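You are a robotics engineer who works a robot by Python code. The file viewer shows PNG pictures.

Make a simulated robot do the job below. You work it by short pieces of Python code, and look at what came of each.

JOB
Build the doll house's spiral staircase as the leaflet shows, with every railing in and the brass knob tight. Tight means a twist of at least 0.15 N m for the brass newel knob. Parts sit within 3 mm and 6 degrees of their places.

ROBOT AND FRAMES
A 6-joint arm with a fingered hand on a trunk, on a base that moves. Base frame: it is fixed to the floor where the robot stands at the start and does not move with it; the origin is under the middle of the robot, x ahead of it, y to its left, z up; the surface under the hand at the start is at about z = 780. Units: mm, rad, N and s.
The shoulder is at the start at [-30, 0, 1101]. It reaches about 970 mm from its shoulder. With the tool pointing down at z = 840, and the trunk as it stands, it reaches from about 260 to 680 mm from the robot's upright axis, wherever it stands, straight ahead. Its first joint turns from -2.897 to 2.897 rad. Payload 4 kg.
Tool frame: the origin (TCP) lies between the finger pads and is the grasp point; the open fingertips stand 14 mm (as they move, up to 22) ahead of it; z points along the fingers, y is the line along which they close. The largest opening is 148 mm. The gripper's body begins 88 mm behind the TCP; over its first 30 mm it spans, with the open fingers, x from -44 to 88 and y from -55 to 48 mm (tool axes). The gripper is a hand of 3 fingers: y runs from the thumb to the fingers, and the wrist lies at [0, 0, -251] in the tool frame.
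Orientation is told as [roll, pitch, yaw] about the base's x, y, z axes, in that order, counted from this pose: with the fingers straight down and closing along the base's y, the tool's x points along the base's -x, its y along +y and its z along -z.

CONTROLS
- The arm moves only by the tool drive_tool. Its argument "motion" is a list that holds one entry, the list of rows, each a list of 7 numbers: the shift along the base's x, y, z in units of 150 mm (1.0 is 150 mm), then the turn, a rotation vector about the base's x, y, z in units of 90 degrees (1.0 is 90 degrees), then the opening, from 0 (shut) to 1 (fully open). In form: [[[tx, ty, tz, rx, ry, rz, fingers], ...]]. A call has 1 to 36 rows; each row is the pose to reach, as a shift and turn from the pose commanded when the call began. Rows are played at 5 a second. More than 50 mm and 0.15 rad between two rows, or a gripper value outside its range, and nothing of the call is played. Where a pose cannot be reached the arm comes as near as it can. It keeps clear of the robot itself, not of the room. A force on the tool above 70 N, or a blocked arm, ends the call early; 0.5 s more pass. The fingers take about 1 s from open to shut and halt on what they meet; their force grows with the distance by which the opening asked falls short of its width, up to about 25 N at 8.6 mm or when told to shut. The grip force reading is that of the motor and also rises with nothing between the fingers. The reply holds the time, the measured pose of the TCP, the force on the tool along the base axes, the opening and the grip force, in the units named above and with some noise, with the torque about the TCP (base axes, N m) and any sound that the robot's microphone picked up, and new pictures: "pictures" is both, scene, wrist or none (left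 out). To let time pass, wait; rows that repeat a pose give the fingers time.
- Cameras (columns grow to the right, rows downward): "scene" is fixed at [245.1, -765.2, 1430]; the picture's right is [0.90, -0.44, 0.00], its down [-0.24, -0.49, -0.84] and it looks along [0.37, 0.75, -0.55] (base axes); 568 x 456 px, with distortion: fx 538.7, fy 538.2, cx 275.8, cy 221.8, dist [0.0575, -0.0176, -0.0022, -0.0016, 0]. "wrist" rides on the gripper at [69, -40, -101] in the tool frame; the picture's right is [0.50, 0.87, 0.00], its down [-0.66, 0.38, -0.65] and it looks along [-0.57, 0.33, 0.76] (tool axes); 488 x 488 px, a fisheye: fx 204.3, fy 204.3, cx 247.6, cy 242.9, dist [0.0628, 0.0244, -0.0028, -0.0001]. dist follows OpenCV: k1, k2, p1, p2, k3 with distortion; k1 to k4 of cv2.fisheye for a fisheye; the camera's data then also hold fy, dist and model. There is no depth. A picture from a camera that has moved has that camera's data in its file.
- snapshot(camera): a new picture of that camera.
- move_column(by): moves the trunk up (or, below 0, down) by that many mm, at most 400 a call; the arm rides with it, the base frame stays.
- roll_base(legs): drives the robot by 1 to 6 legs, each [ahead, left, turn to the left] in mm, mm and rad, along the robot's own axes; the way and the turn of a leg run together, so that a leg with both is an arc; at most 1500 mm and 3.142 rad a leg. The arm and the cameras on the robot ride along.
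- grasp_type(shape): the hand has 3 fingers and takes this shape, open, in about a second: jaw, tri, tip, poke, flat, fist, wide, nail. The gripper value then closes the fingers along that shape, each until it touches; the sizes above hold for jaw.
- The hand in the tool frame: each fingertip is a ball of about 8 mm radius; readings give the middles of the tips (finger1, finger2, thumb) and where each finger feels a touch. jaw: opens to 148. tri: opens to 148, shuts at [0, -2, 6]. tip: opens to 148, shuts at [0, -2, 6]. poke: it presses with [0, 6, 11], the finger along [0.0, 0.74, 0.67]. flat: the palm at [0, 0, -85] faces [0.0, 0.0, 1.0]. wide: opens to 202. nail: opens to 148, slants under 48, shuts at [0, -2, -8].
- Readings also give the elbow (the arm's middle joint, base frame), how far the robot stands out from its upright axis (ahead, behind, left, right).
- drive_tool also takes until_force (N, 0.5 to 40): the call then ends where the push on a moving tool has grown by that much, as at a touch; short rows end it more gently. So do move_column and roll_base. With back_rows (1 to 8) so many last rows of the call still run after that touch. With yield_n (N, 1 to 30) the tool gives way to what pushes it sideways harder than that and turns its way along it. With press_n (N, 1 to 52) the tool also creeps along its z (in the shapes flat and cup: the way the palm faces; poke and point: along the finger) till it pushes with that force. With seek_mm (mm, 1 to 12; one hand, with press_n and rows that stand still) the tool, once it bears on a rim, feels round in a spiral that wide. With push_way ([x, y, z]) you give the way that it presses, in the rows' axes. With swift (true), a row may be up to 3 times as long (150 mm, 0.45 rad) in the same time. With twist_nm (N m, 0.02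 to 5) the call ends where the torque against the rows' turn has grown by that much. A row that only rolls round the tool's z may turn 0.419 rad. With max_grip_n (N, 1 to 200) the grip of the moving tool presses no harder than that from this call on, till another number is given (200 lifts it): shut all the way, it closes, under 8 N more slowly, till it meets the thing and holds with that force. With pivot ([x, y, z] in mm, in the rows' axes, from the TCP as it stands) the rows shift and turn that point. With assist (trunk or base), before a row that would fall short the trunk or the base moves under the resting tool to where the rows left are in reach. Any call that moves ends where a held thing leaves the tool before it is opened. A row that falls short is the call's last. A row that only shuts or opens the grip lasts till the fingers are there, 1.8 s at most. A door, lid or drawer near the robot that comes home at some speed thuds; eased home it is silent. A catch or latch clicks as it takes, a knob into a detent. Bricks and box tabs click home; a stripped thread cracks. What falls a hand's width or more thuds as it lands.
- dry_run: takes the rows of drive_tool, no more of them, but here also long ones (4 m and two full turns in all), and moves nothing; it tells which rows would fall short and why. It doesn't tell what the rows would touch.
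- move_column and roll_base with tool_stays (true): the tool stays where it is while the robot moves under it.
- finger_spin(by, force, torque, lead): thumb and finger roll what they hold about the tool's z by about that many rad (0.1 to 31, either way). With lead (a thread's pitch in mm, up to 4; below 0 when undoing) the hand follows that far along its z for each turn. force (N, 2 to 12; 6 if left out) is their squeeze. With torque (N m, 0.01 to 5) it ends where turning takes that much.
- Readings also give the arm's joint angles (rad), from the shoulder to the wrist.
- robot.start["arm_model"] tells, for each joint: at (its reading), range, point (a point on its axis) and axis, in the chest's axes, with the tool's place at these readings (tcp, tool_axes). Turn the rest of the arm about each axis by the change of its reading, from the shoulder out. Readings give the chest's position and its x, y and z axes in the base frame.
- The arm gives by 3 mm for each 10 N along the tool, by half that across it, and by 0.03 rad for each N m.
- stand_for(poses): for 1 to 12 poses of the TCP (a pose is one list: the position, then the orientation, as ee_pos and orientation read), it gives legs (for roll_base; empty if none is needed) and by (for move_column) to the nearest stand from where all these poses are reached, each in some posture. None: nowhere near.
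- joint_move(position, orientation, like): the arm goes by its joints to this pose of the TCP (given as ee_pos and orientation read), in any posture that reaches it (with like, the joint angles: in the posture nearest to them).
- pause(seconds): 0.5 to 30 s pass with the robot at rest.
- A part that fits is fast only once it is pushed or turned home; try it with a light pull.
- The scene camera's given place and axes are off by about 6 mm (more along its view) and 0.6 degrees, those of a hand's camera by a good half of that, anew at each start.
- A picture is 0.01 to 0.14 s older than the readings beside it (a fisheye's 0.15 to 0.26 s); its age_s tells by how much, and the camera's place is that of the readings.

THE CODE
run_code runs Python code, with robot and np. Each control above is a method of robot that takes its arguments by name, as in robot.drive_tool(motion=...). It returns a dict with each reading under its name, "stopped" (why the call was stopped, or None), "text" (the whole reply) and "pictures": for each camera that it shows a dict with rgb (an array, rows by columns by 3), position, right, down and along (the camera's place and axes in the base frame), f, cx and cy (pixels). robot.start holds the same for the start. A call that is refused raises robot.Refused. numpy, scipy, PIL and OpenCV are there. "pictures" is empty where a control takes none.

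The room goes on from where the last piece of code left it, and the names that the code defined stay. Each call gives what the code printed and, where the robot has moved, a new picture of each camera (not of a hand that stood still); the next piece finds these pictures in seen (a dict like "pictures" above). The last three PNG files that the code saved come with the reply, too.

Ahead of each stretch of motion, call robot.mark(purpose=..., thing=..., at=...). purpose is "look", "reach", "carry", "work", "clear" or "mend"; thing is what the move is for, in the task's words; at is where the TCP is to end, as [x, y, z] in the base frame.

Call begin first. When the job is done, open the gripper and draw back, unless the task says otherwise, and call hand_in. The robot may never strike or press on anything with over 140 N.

Request:
begin()

```text
The code runs in /workdir/runs/start0.
t: 0.0
ee_pos: [336.2, -238.2, 1021.6]
orientation: [-0.001, 0.002, -0.001]
force: [-0.6, -0.5, 0.6]
torque: [0.0, 0.0, 0.0]
grip_width: 148.0
gripper_force: 0.0
shape: jaw
fingertips: [[70.9, 40.4, 5.8], [-70.8, 41.3, 6.4], [-0.6, -81.3, 6.2]]
joint angles: [0.616, 0.15, 0.0, 1.944, 0.11, 0.925, -2.248]
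elbow: [100.3, -54.8, 1448.6]
trunk travel left (down, up): [-253.0, 64.0]
robot x, y, heading: [2.1, -1.7, -0.005]
stands out: [419.0, 291.0, 355.0, 329.0]
chest position: [-59.5, 0.9, 1104.5]
chest axes: [[0.9884, 0.0, -0.1522], [0.0, 1.0, 0.0], [0.1522, 0.0, 0.9884]]
at 0 s; pictures: scene, wrist
```

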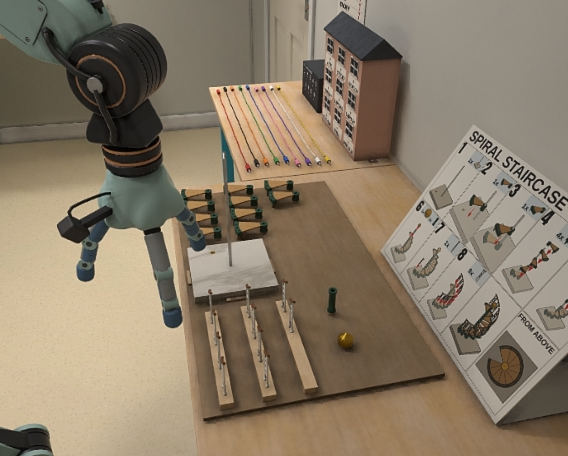

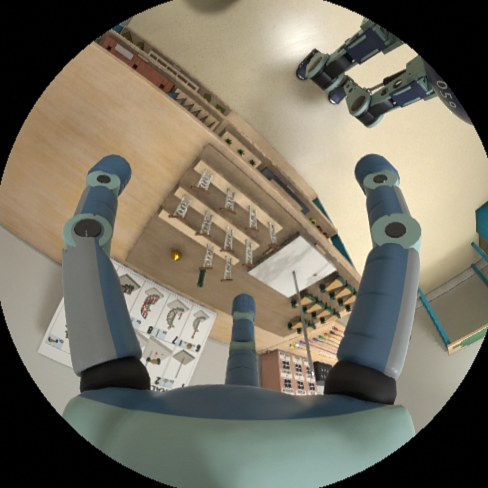

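```python
from PIL import Image
import cv2, os
print(robot.start.keys())
for k,v in robot.start.items():
    if k not in('pictures','text'): print(k, v)
P=robot.start['pictures']
for k,v in P.items():
    print(k,{a:(b if a!='rgb' else b.shape) for a,b in v.items()})
def crop(img,box,s,name):
    im=Image.fromarray(img).crop(box)
    im=im.resize((int(im.width*s),int(im.height*s)),Image.LANCZOS); im.save(name)
crop(P['scene']['rgb'],(370,110,568,440),4,'a.png')
crop(P['scene']['rgb'],(165,140,385,430),4,'b.png')
crop(P['wrist']['rgb'],(30,130,370,400),4,'c.png')
```

```text
dict_keys(['stopped', 'text', 't', 'ee_pos', 'orientation', 'force', 'torque', 'grip_width', 'gripper_force', 'shape', 'fingertips', 'joint angles', 'elbow', 'trunk travel left (down, up)', 'robot x, y, heading', 'stands out', 'chest position', 'chest axes', 'pictures', 'arm_model'])
stopped None
t 0.0
ee_pos [336.2, -238.2, 1021.6]
orientation [-0.001, 0.002, -0.001]
force [-0.6, -0.5, 0.6]
torque [0.0, 0.0, 0.0]
grip_width 148.0
gripper_force 0.0
shape jaw
fingertips [[70.9, 40.4, 5.8], [-70.8, 41.3, 6.4], [-0.6, -81.3, 6.2]]
joint angles [0.616, 0.15, 0.0, 1.944, 0.11, 0.925, -2.248]
elbow [100.3, -54.8, 1448.6]
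trunk travel left (down, up) [-253.0, 64.0]
robot x, y, heading [2.1, -1.7, -0.005]
stands out [419.0, 291.0, 355.0, 329.0]
chest position [-59.5, 0.9, 1104.5]
chest axes [[0.9884, 0.0, -0.1522], [0.0, 1.0, 0.0], [0.1522, 0.0, 0.9884]]
arm_model {'at': [0.61628, 0.1501, 0.0, 1.94499, 0.11065, 0.92433, -2.24833], 'range': [[-2.86234, 2.86234], [-1.46608, 2.05949], [0.0, 0.0], [0.03491, 2.56563], [-2.86234, 2.86234], [-2.00713, 2.00713], [-3.00197, 3.00197]], 'point': [[30.0, 0.0, -167.5], [30.0, 0.0, 0.0], [43.7, -9.7, 111.1], [106.4, -54.1, 364.5], [200.0, -120.4, 342.0], [366.0, -238.0, 224.4], [376.7, -238.0, 155.2]], 'axis': [[0.0, 0.0, -1.0], [0.578, 0.8161, 0.0], [0.0, 0.0, 0.0], [0.578, 0.8161, 0.0], [0.7064, -0.5003, -0.5007], [0.6196, 0.7791, 0.0956], [0.1523, 0.0001, -0.9883]], 'slides': [False, False, False, False, False, False, False], 'tcp': [404.2, -238.0, -23.4], 'tool_axes': [[-0.9883, 0.0, -0.1523], [0.0, 1.0, 0.0001], [0.1523, 0.0001, -0.9883]]}
scene {'position': array([ 245.1, -765.2, 1430. ]), 'right': array([ 0.8968, -0.4424,  0.    ]), 'down': array([-0.2411, -0.4888, -0.8384]), 'along': array([ 0.3709,  0.7519, -0.5451]), 'f': 538.7, 'cx': 275.8, 'cy': 221.8, 'fy': 538.2, 'dist': array([ 0.0575, -0.0176, -0.0022, -0.0016,  0.    ]), 'model': 'radial', 'age_s': 0.093, 'rgb': (456, 568, 3)}
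wrist {'position': array([ 267.6, -278.1, 1122.9]), 'right': array([-5.001e-01,  8.659e-01,  3.000e-04]), 'down': array([0.6555, 0.3784, 0.6536]), 'along': array([ 0.5659,  0.3271, -0.7568]), 'f': 204.3, 'cx': 247.6, 'cy': 242.9, 'fy': 204.3, 'dist': array([ 0.0628,  0.0244, -0.0028, -0.0001]), 'model': 'fisheye', 'age_s': 0.204, 'rgb': (488, 488, 3)}
at 0 s; pictures: a.png, b.png, c.png
```

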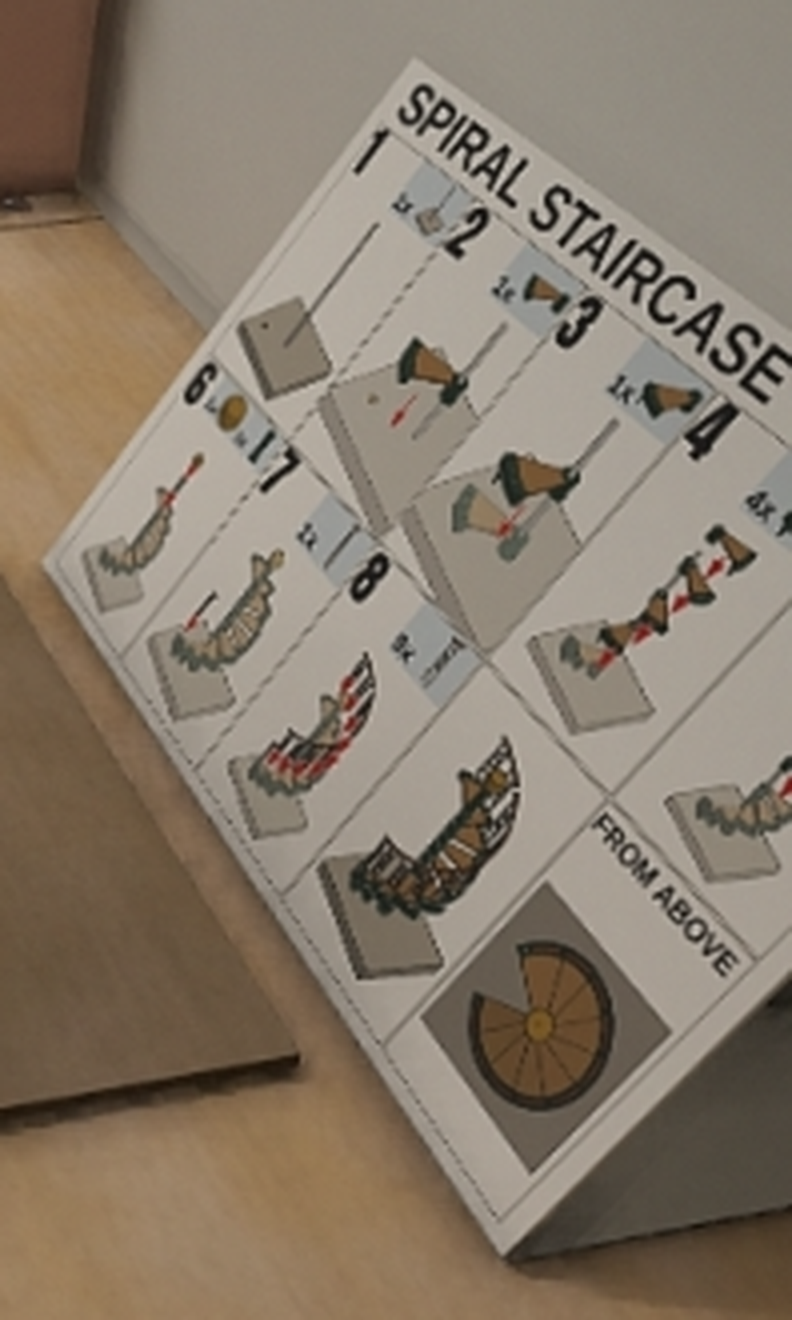

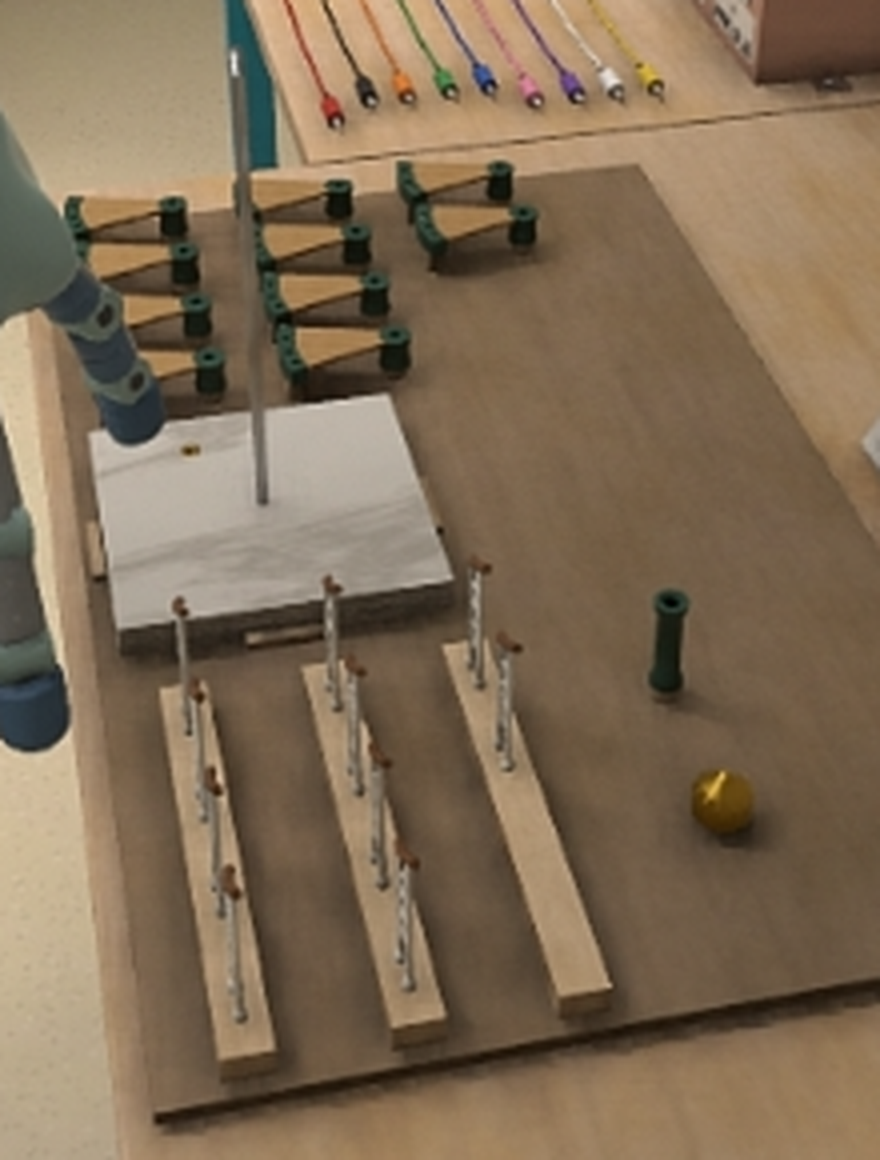

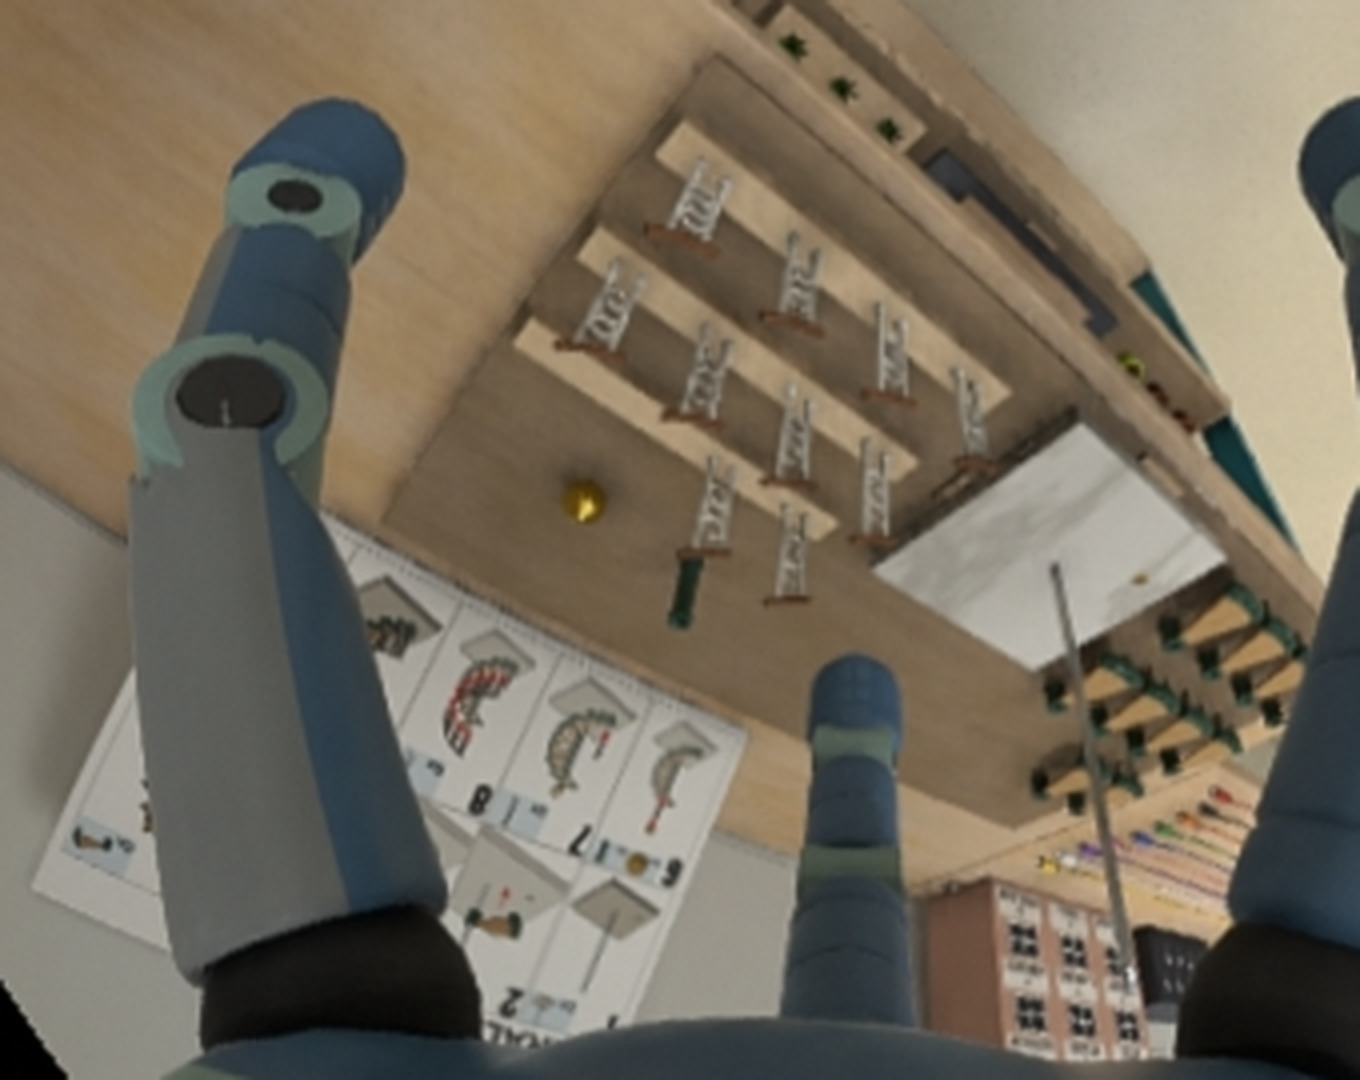

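```python
from scipy.spatial.transform import Rotation as Rot
from scipy.optimize import least_squares
from PIL import ImageDraw
def snap(cam,n=6):
    ims=[];c=None
    for i in range(n):
        r=robot.snapshot(camera=cam)
        c=r['pictures'][cam] if 'pictures' in r else r
        ims.append(c['rgb'].astype(np.float32))
    c=dict(c); c['rgb']=np.clip(np.mean(ims,0)+.5,0,255).astype(np.uint8); c['f32']=np.mean(ims,0)
    return c
def camR(c): return np.array([c['right'],c['down'],c['along']])
def proj(c,X):
    X=np.asarray(X,float); sh=X.shape[:-1]; X=X.reshape(-1,3)
    p=(X-c['position'])@camR(c).T
    d=c['dist']
    if c['model']=='fisheye':
        r=np.hypot(p[:,0],p[:,1]); th=np.arctan2(r,p[:,2])
        td=th*(1+d[0]*th**2+d[1]*th**4+d[2]*th**6+d[3]*th**8)
        s=td/np.maximum(r,1e-9); x=p[:,0]*s; y=p[:,1]*s
    else:
        a=p[:,0]/p[:,2]; b=p[:,1]/p[:,2]; r2=a*a+b*b
        k=1+d[0]*r2+d[1]*r2**2+d[4]*r2**3
        x=a*k+2*d[2]*a*b+d[3]*(r2+2*a*a); y=b*k+d[2]*(r2+2*b*b)+2*d[3]*a*b
    return np.stack([c['f']*x+c['cx'],c['fy']*y+c['cy']],-1).reshape(sh+(2,))
def ray(c,uv):
    uv=np.asarray(uv,float); x=(uv[0]-c['cx'])/c['f']; y=(uv[1]-c['cy'])/c['fy']; d=c['dist']
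    if c['model']=='fisheye':
        td=np.hypot(x,y); th=td
        for i in range(30): th=th-(th*(1+d[0]*th**2+d[1]*th**4+d[2]*th**6+d[3]*th**8)-td)/(1+3*d[0]*th**2+5*d[1]*th**4+7*d[2]*th**6+9*d[3]*th**8)
        v=np.array([x/max(td,1e-9)*np.sin(th),y/max(td,1e-9)*np.sin(th),np.cos(th)])
    else:
        K=np.array([[c['f'],0,c['cx']],[0,c['fy'],c['cy']],[0,0,1]])
        u=cv2.undistortPoints(uv.reshape(1,1,2),K,np.array(d)).ravel(); v=np.array([u[0],u[1],1.]); v/=np.linalg.norm(v)
    return camR(c).T@v
def atz(c,uv,z):
    r=ray(c,uv); return c['position']+r*(z-c['position'][2])/r[2]
def tri(obs):
    A=np.zeros((3,3));b=np.zeros(3)
    for c,uv in obs:
        r=ray(c,uv); M=np.eye(3)-np.outer(r,r); A+=M; b+=M@c['position']
    X=np.linalg.solve(A,b)
    return X,[np.round(proj(c,X)-np.array(uv),2) for c,uv in obs]
def remap(c,G):
    uv=proj(c,G).astype(np.float32)
    return cv2.remap(c['rgb'],uv[...,0],uv[...,1],cv2.INTER_CUBIC)
def plane(c,o,ex,ey,w,h,s):
    u,v=np.meshgrid((np.arange(int(w*s))+.5)/s,(np.arange(int(h*s))+.5)/s)
    return remap(c,np.array(o)+u[...,None]*np.array(ex)+v[...,None]*np.array(ey))
def zoom(c,box,s,name,pts=None,grid=10,gamma=1.0,lines=None):
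    x0,y0,x1,y1=box
    u,v=np.meshgrid(x0+(np.arange(int((x1-x0)*s)))/s,y0+(np.arange(int((y1-y0)*s)))/s)
    im=cv2.remap(c['rgb'],u.astype(np.float32),v.astype(np.float32),cv2.INTER_CUBIC)
    if gamma!=1: im=(255*(im/255.)**gamma).astype(np.uint8)
    im=Image.fromarray(im); d=ImageDraw.Draw(im)
    if grid:
        for x in range(int(np.ceil(x0/grid))*grid,int(x1),grid):
            d.line([((x-x0)*s,0),((x-x0)*s,8)],fill=(255,255,0)); d.text(((x-x0)*s+2,8),str(x),fill=(255,255,0))
        for y in range(int(np.ceil(y0/grid))*grid,int(y1),grid):
            d.line([(0,(y-y0)*s),(8,(y-y0)*s)],fill=(255,255,0)); d.text((10,(y-y0)*s-5),str(y),fill=(255,255,0))
    if pts is not None:
        for p in np.asarray(pts).reshape(-1,2):
            X=(p[0]-x0)*s;Y=(p[1]-y0)*s; d.ellipse([X-1.5,Y-1.5,X+1.5,Y+1.5],fill=(255,0,0))
    if lines is not None:
        for L in lines:
            d.line([((p[0]-x0)*s,(p[1]-y0)*s) for p in L],fill=(255,0,255))
    if name: im.save(name)
    return im
S0=snap('scene',10); W0=snap('wrist',10)
print(robot.snapshot(camera='scene').keys())
zoom(S0,(170,170,310,310),9,'a.png',gamma=.7)
zoom(S0,(190,270,370,425),7,'b.png',gamma=.8)
zoom(W0,(140,140,360,350),6,'c.png',gamma=.8)
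```

```text
dict_keys(['stopped', 'text', 'taken', 'pictures'])
at 0 s; pictures: a.png, b.png, c.png
```

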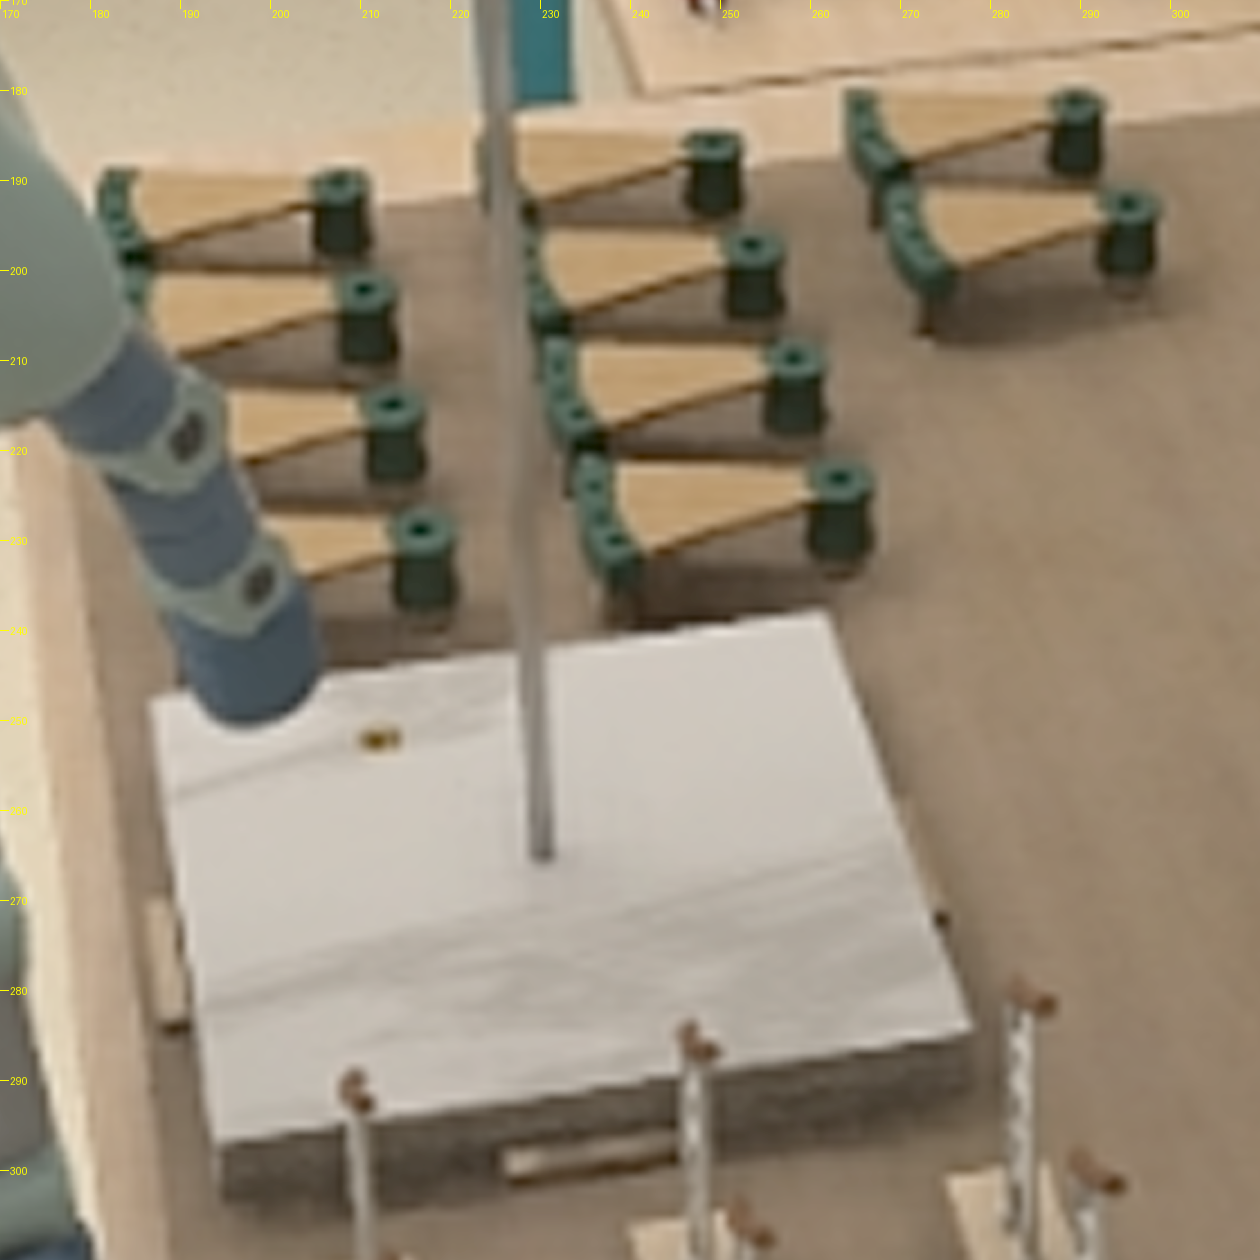

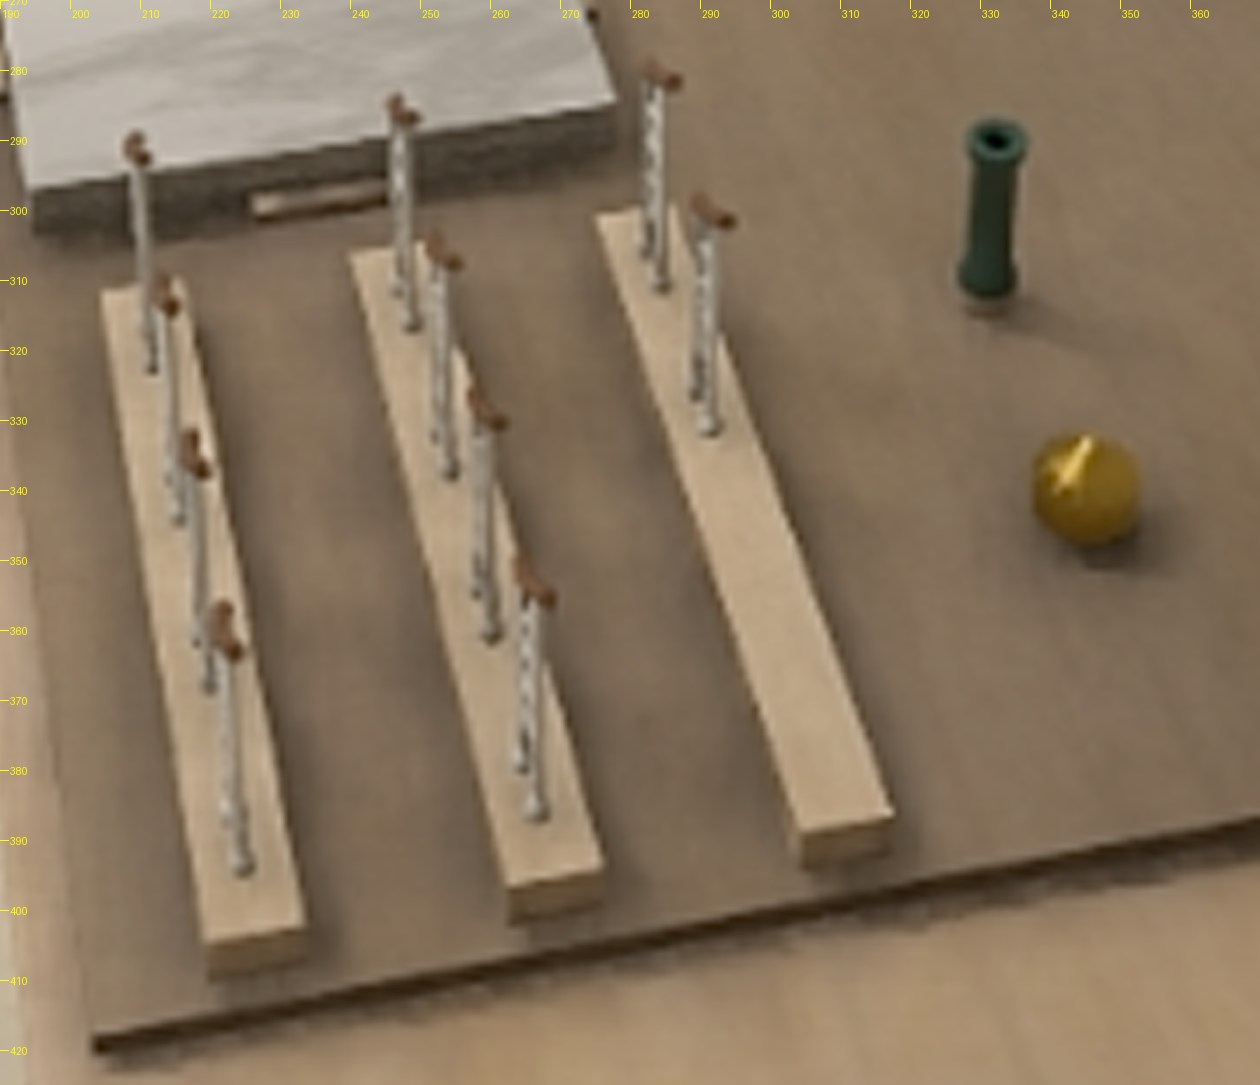

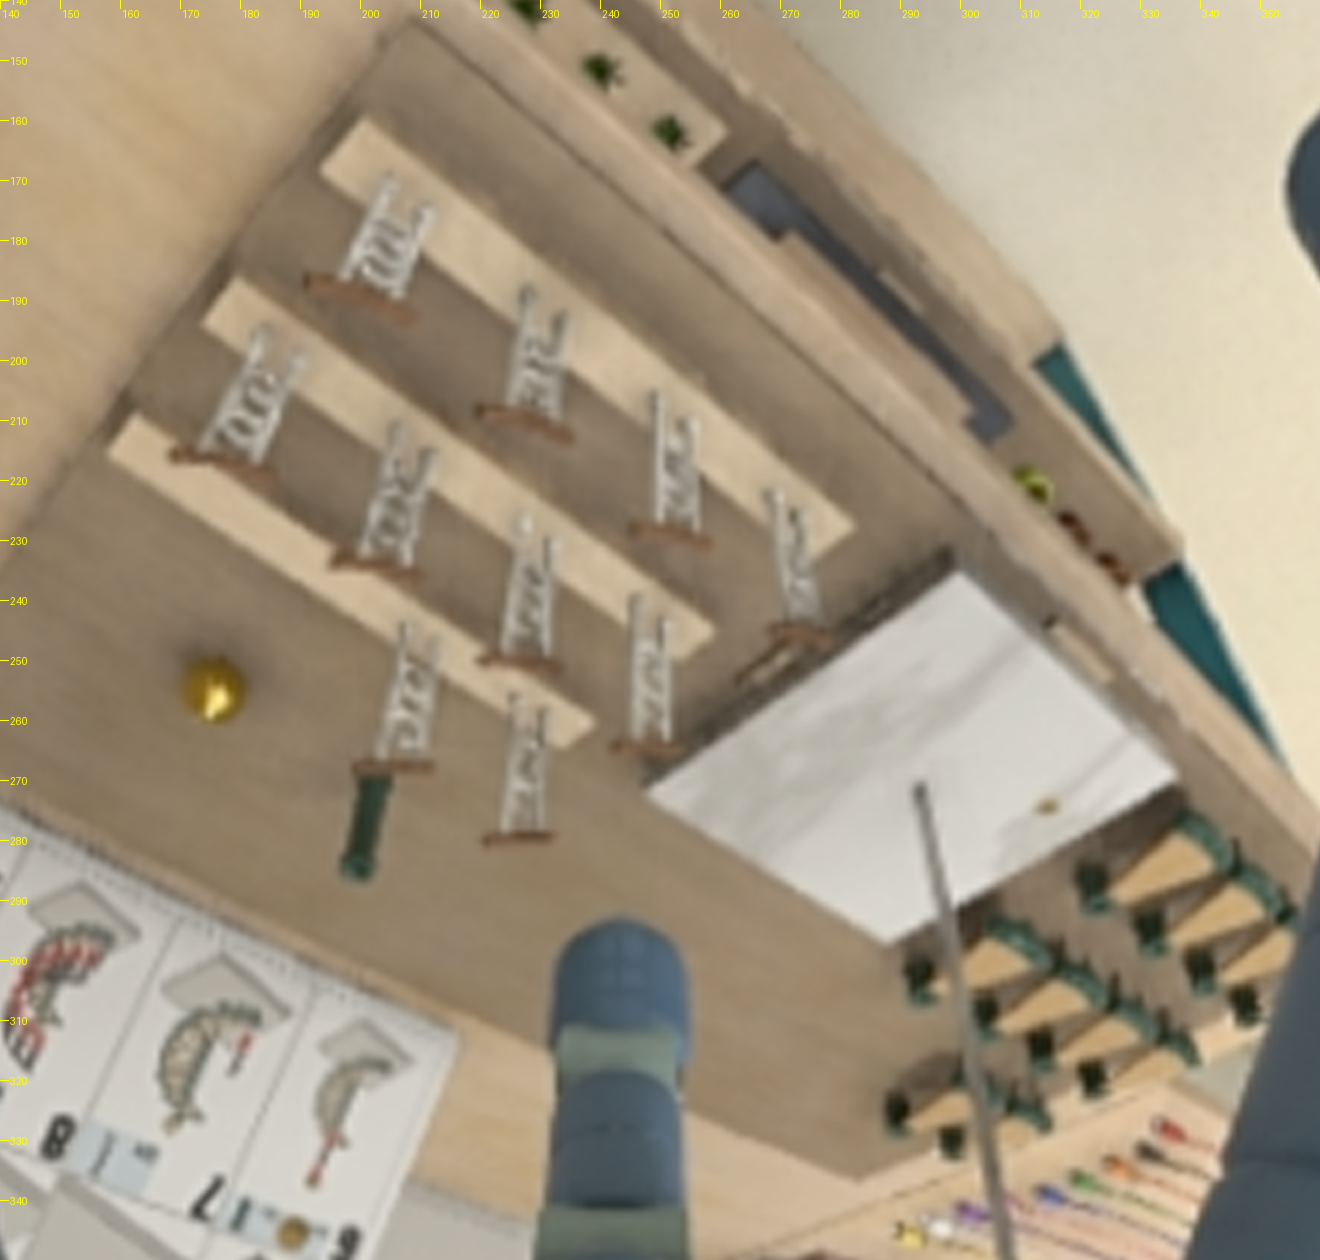

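```python
np.set_printoptions(precision=2,suppress=True,linewidth=160)
pairs={'m_nl':((194,296.7),(299.8,235)),'m_nr':((278,284.2),(247.3,272.2)),'m_fr':((261.8,237.7),(287.7,297.3)),'m_fl':((186.5,248.3),(336.5,269)),
'pole':((230.2,265),(293.2,271.2)),'sock':((212.1,252.1),(314.5,274.2)),'knob':((345.2,339.8),(175.5,255)),'slv':((332.3,290),(199.7,285)),
'r1a':((219.2,404),(201,159.2)),'r1b':((233.3,402),(193.2,168)),'r2a':((262.5,396),(179.5,186)),'r2b':((276.3,393.8),(173.5,193.8)),'r3a':((304,388.2),(162.5,208.7)),'r3b':((317.6,386),(157.8,215.5)),
'r1c':((204.2,311.3),(282.5,227.3)),'r2c':((239.8,306),(259.2,245)),'r3c':((275,300.7),(239.3,260)),
'hub':((263.3,223.2),(293.3,305.5)),'hub2':((216.7,228.8),(322.7,290.5)),'hub3':((295.3,192.6),(289.7,327.6))}
T={}
for k,(a,b) in pairs.items():
    X,e=tri([(S0,a),(W0,b)]);T[k]=X;print(k,X,e)
zoom(S0,(205,135,245,185),16,'a.png',gamma=.8)
zoom(W0,(295,350,335,400),16,'b.png',gamma=.8)
zoom(S0,(370,115,568,430),4.5,'c.png',gamma=1)
```

```text
m_nl [433.57 -60.9  808.28] [array([-0.26,  0.67]), array([0.05, 0.61])]
m_nr [578.02 -99.24 812.4 ] [array([-0.  ,  0.34]), array([0.1 , 0.24])]
m_fr [615.69  49.4  810.51] [array([ 0.11, -0.14]), array([ 0.04, -0.13])]
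m_fl [472.75  98.42 798.42] [array([ 0.2 , -0.28]), array([ 0.04, -0.27])]
pole [524.58  -5.35 809.38] [array([0.09, 0.12]), array([0.1 , 0.06])]
sock [510.05  52.41 806.27] [array([0.12, 0.08]), array([0.1 , 0.01])]
knob [ 615.34 -262.99  807.25] [array([-0.04,  0.22]), array([0.05, 0.15])]
slv [ 633.51 -189.98  848.16] [array([ 0.08, -0.14]), array([ 0.04, -0.13])]
r1a [ 390.07 -291.97  810.55] [array([-1.04,  0.99]), array([-0.29,  1.16])]
r1b [ 409.13 -297.45  810.47] [array([-0.79,  0.85]), array([-0.18,  0.93])]
r2a [ 449.72 -306.66  810.89] [array([-0.61,  0.81]), array([-0.09,  0.79])]
r2b [ 469.08 -311.49  810.47] [array([-0.49,  0.71]), array([-0.05,  0.66])]
r3a [ 508.34 -320.98  811.34] [array([-0.47,  0.8 ]), array([-0.02,  0.68])]
r3b [ 528.16 -325.57  810.66] [array([-0.37,  0.7 ]), array([0.  , 0.57])]
r1c [ 437.26 -101.64  806.19] [array([-0.35,  0.71]), array([0.01, 0.67])]
r2c [ 495.72 -118.58  809.18] [array([-0.06,  0.33]), array([0.07, 0.26])]
r3c [ 555.56 -132.54  808.48] [array([-0.07,  0.43]), array([0.09, 0.32])]
hub [636.5   86.28 816.36] [array([0.14, 0.48]), array([0.21, 0.28])]
hub2 [543.68 113.62 814.14] [array([0.15, 0.18]), array([0.15, 0.08])]
hub3 [757.46 171.79 814.83] [array([0.2, 0.4]), array([0.21, 0.21])]
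at 0 s; pictures: a.png, b.png, c.png
```

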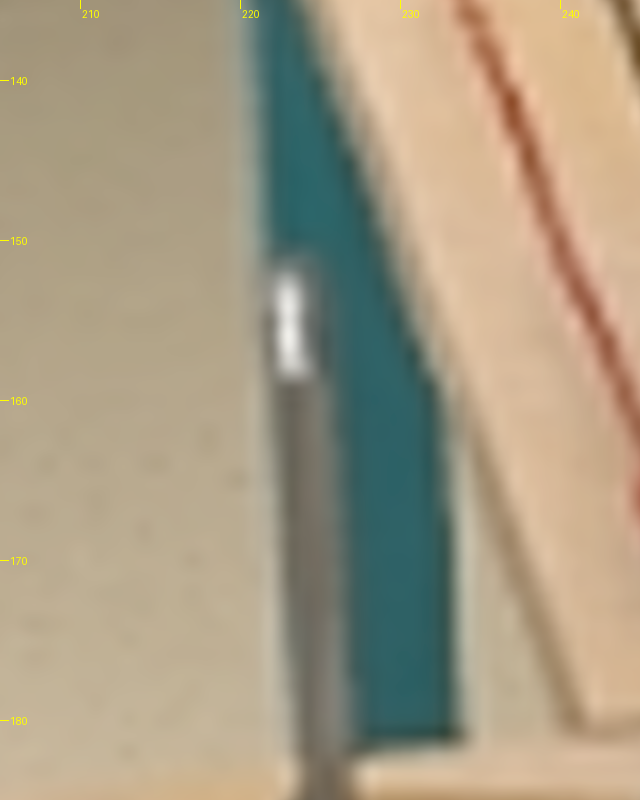

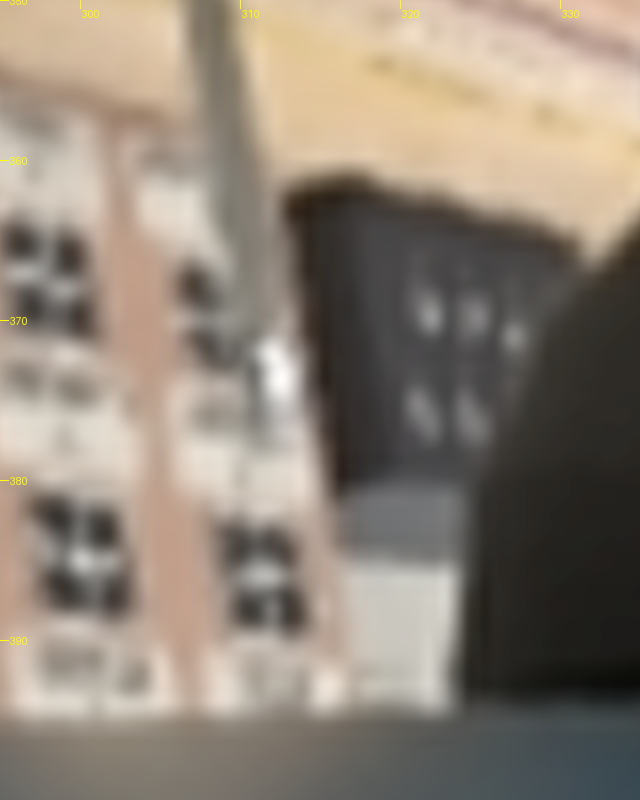

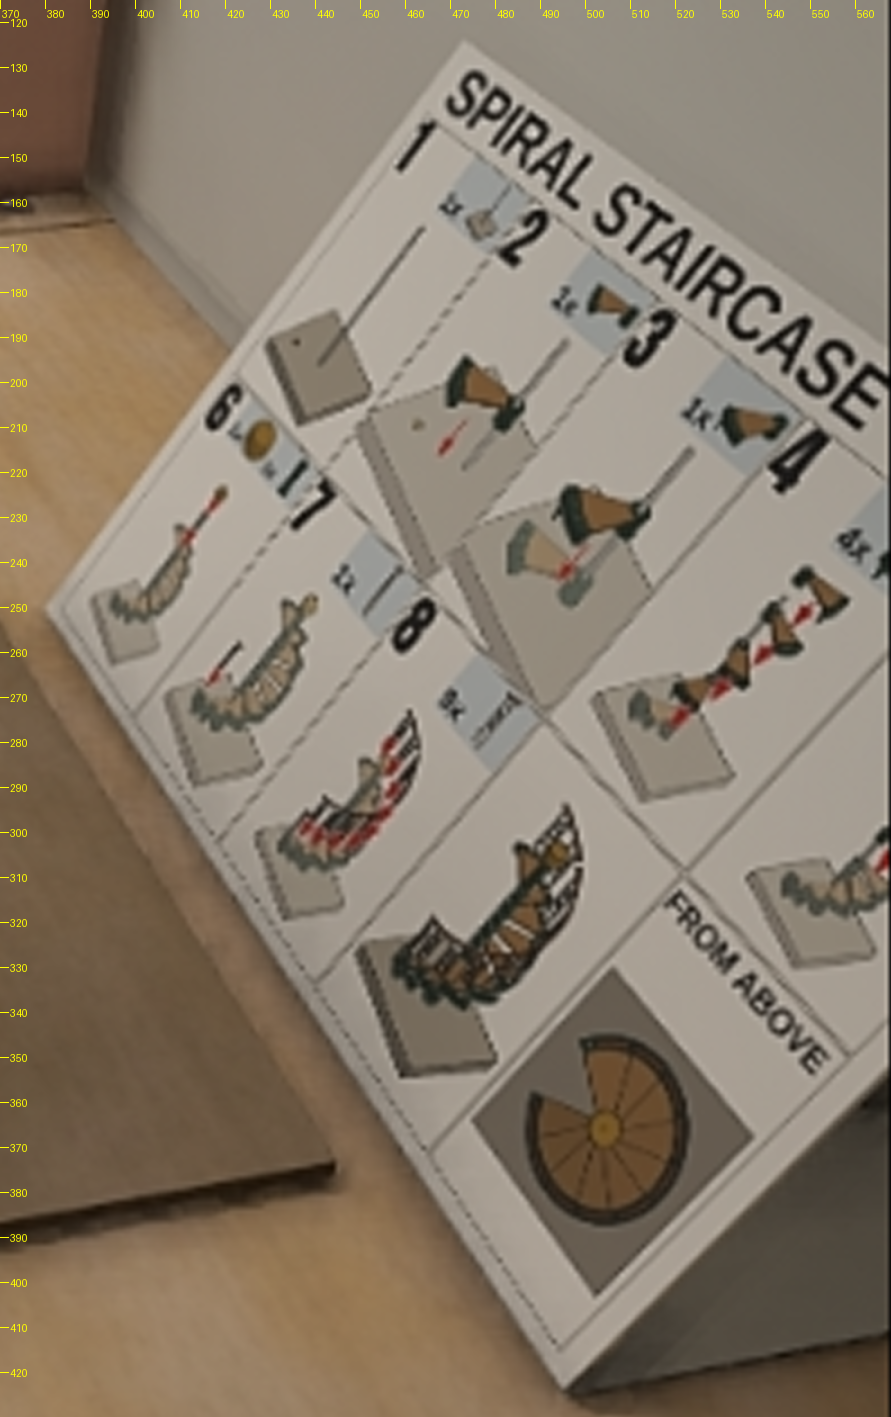

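```python
print('pole top',tri([(S0,(223.3,151.2)),(W0,(311.8,377.5))]))
BL,e=tri([(S0,(380.3,250)),(W0,(216.5,313.5))]);print(BL,e)
BR=atz(S0,(495.5,423.5),BL[2]);print(BR)
ex=(BR-BL)/np.linalg.norm(BR-BL)
r=ray(S0,(473,124.3)); t=((BL-S0['position'])@ex)/(r@ex); TL=S0['position']+t*r; print(TL)
ey=(BL-TL);H=np.linalg.norm(ey);ey/=H;Wd=np.linalg.norm(BR-BL);print(Wd,H,ex,ey)
LF=(TL,ex,ey,Wd,H)
Image.fromarray(plane(S0,TL-10*ex-10*ey,ex,ey,Wd+20,H+20,3.6)).save('a.png')
Image.fromarray(plane(W0,TL-10*ex-10*ey,ex,ey,Wd+20,H+20,3.6)).save('b.png')
a=plane(S0,(850,300,815),(0,-1,0),(-1,0,0),700,500,2);b=plane(W0,(850,300,815),(0,-1,0),(-1,0,0),700,500,2)
Image.fromarray(np.vstack([a,b])).save('c.png')
```

```text
pole top (array([ 521.61,  -10.96, 1048.73]), [array([-0.26, -0.55]), array([-0.38, -0.49])])
[819.43 -73.89 795.04] [array([ 0.08, -0.29]), array([ 0.01, -0.19])]
[ 722.19 -474.14  795.04]
[ 961.05 -108.29 1047.95]
411.89723128132846 291.89135448256053 [-0.24 -0.97  0.  ] [-0.49  0.12 -0.87]
at 0 s; pictures: a.png, b.png, c.png
```

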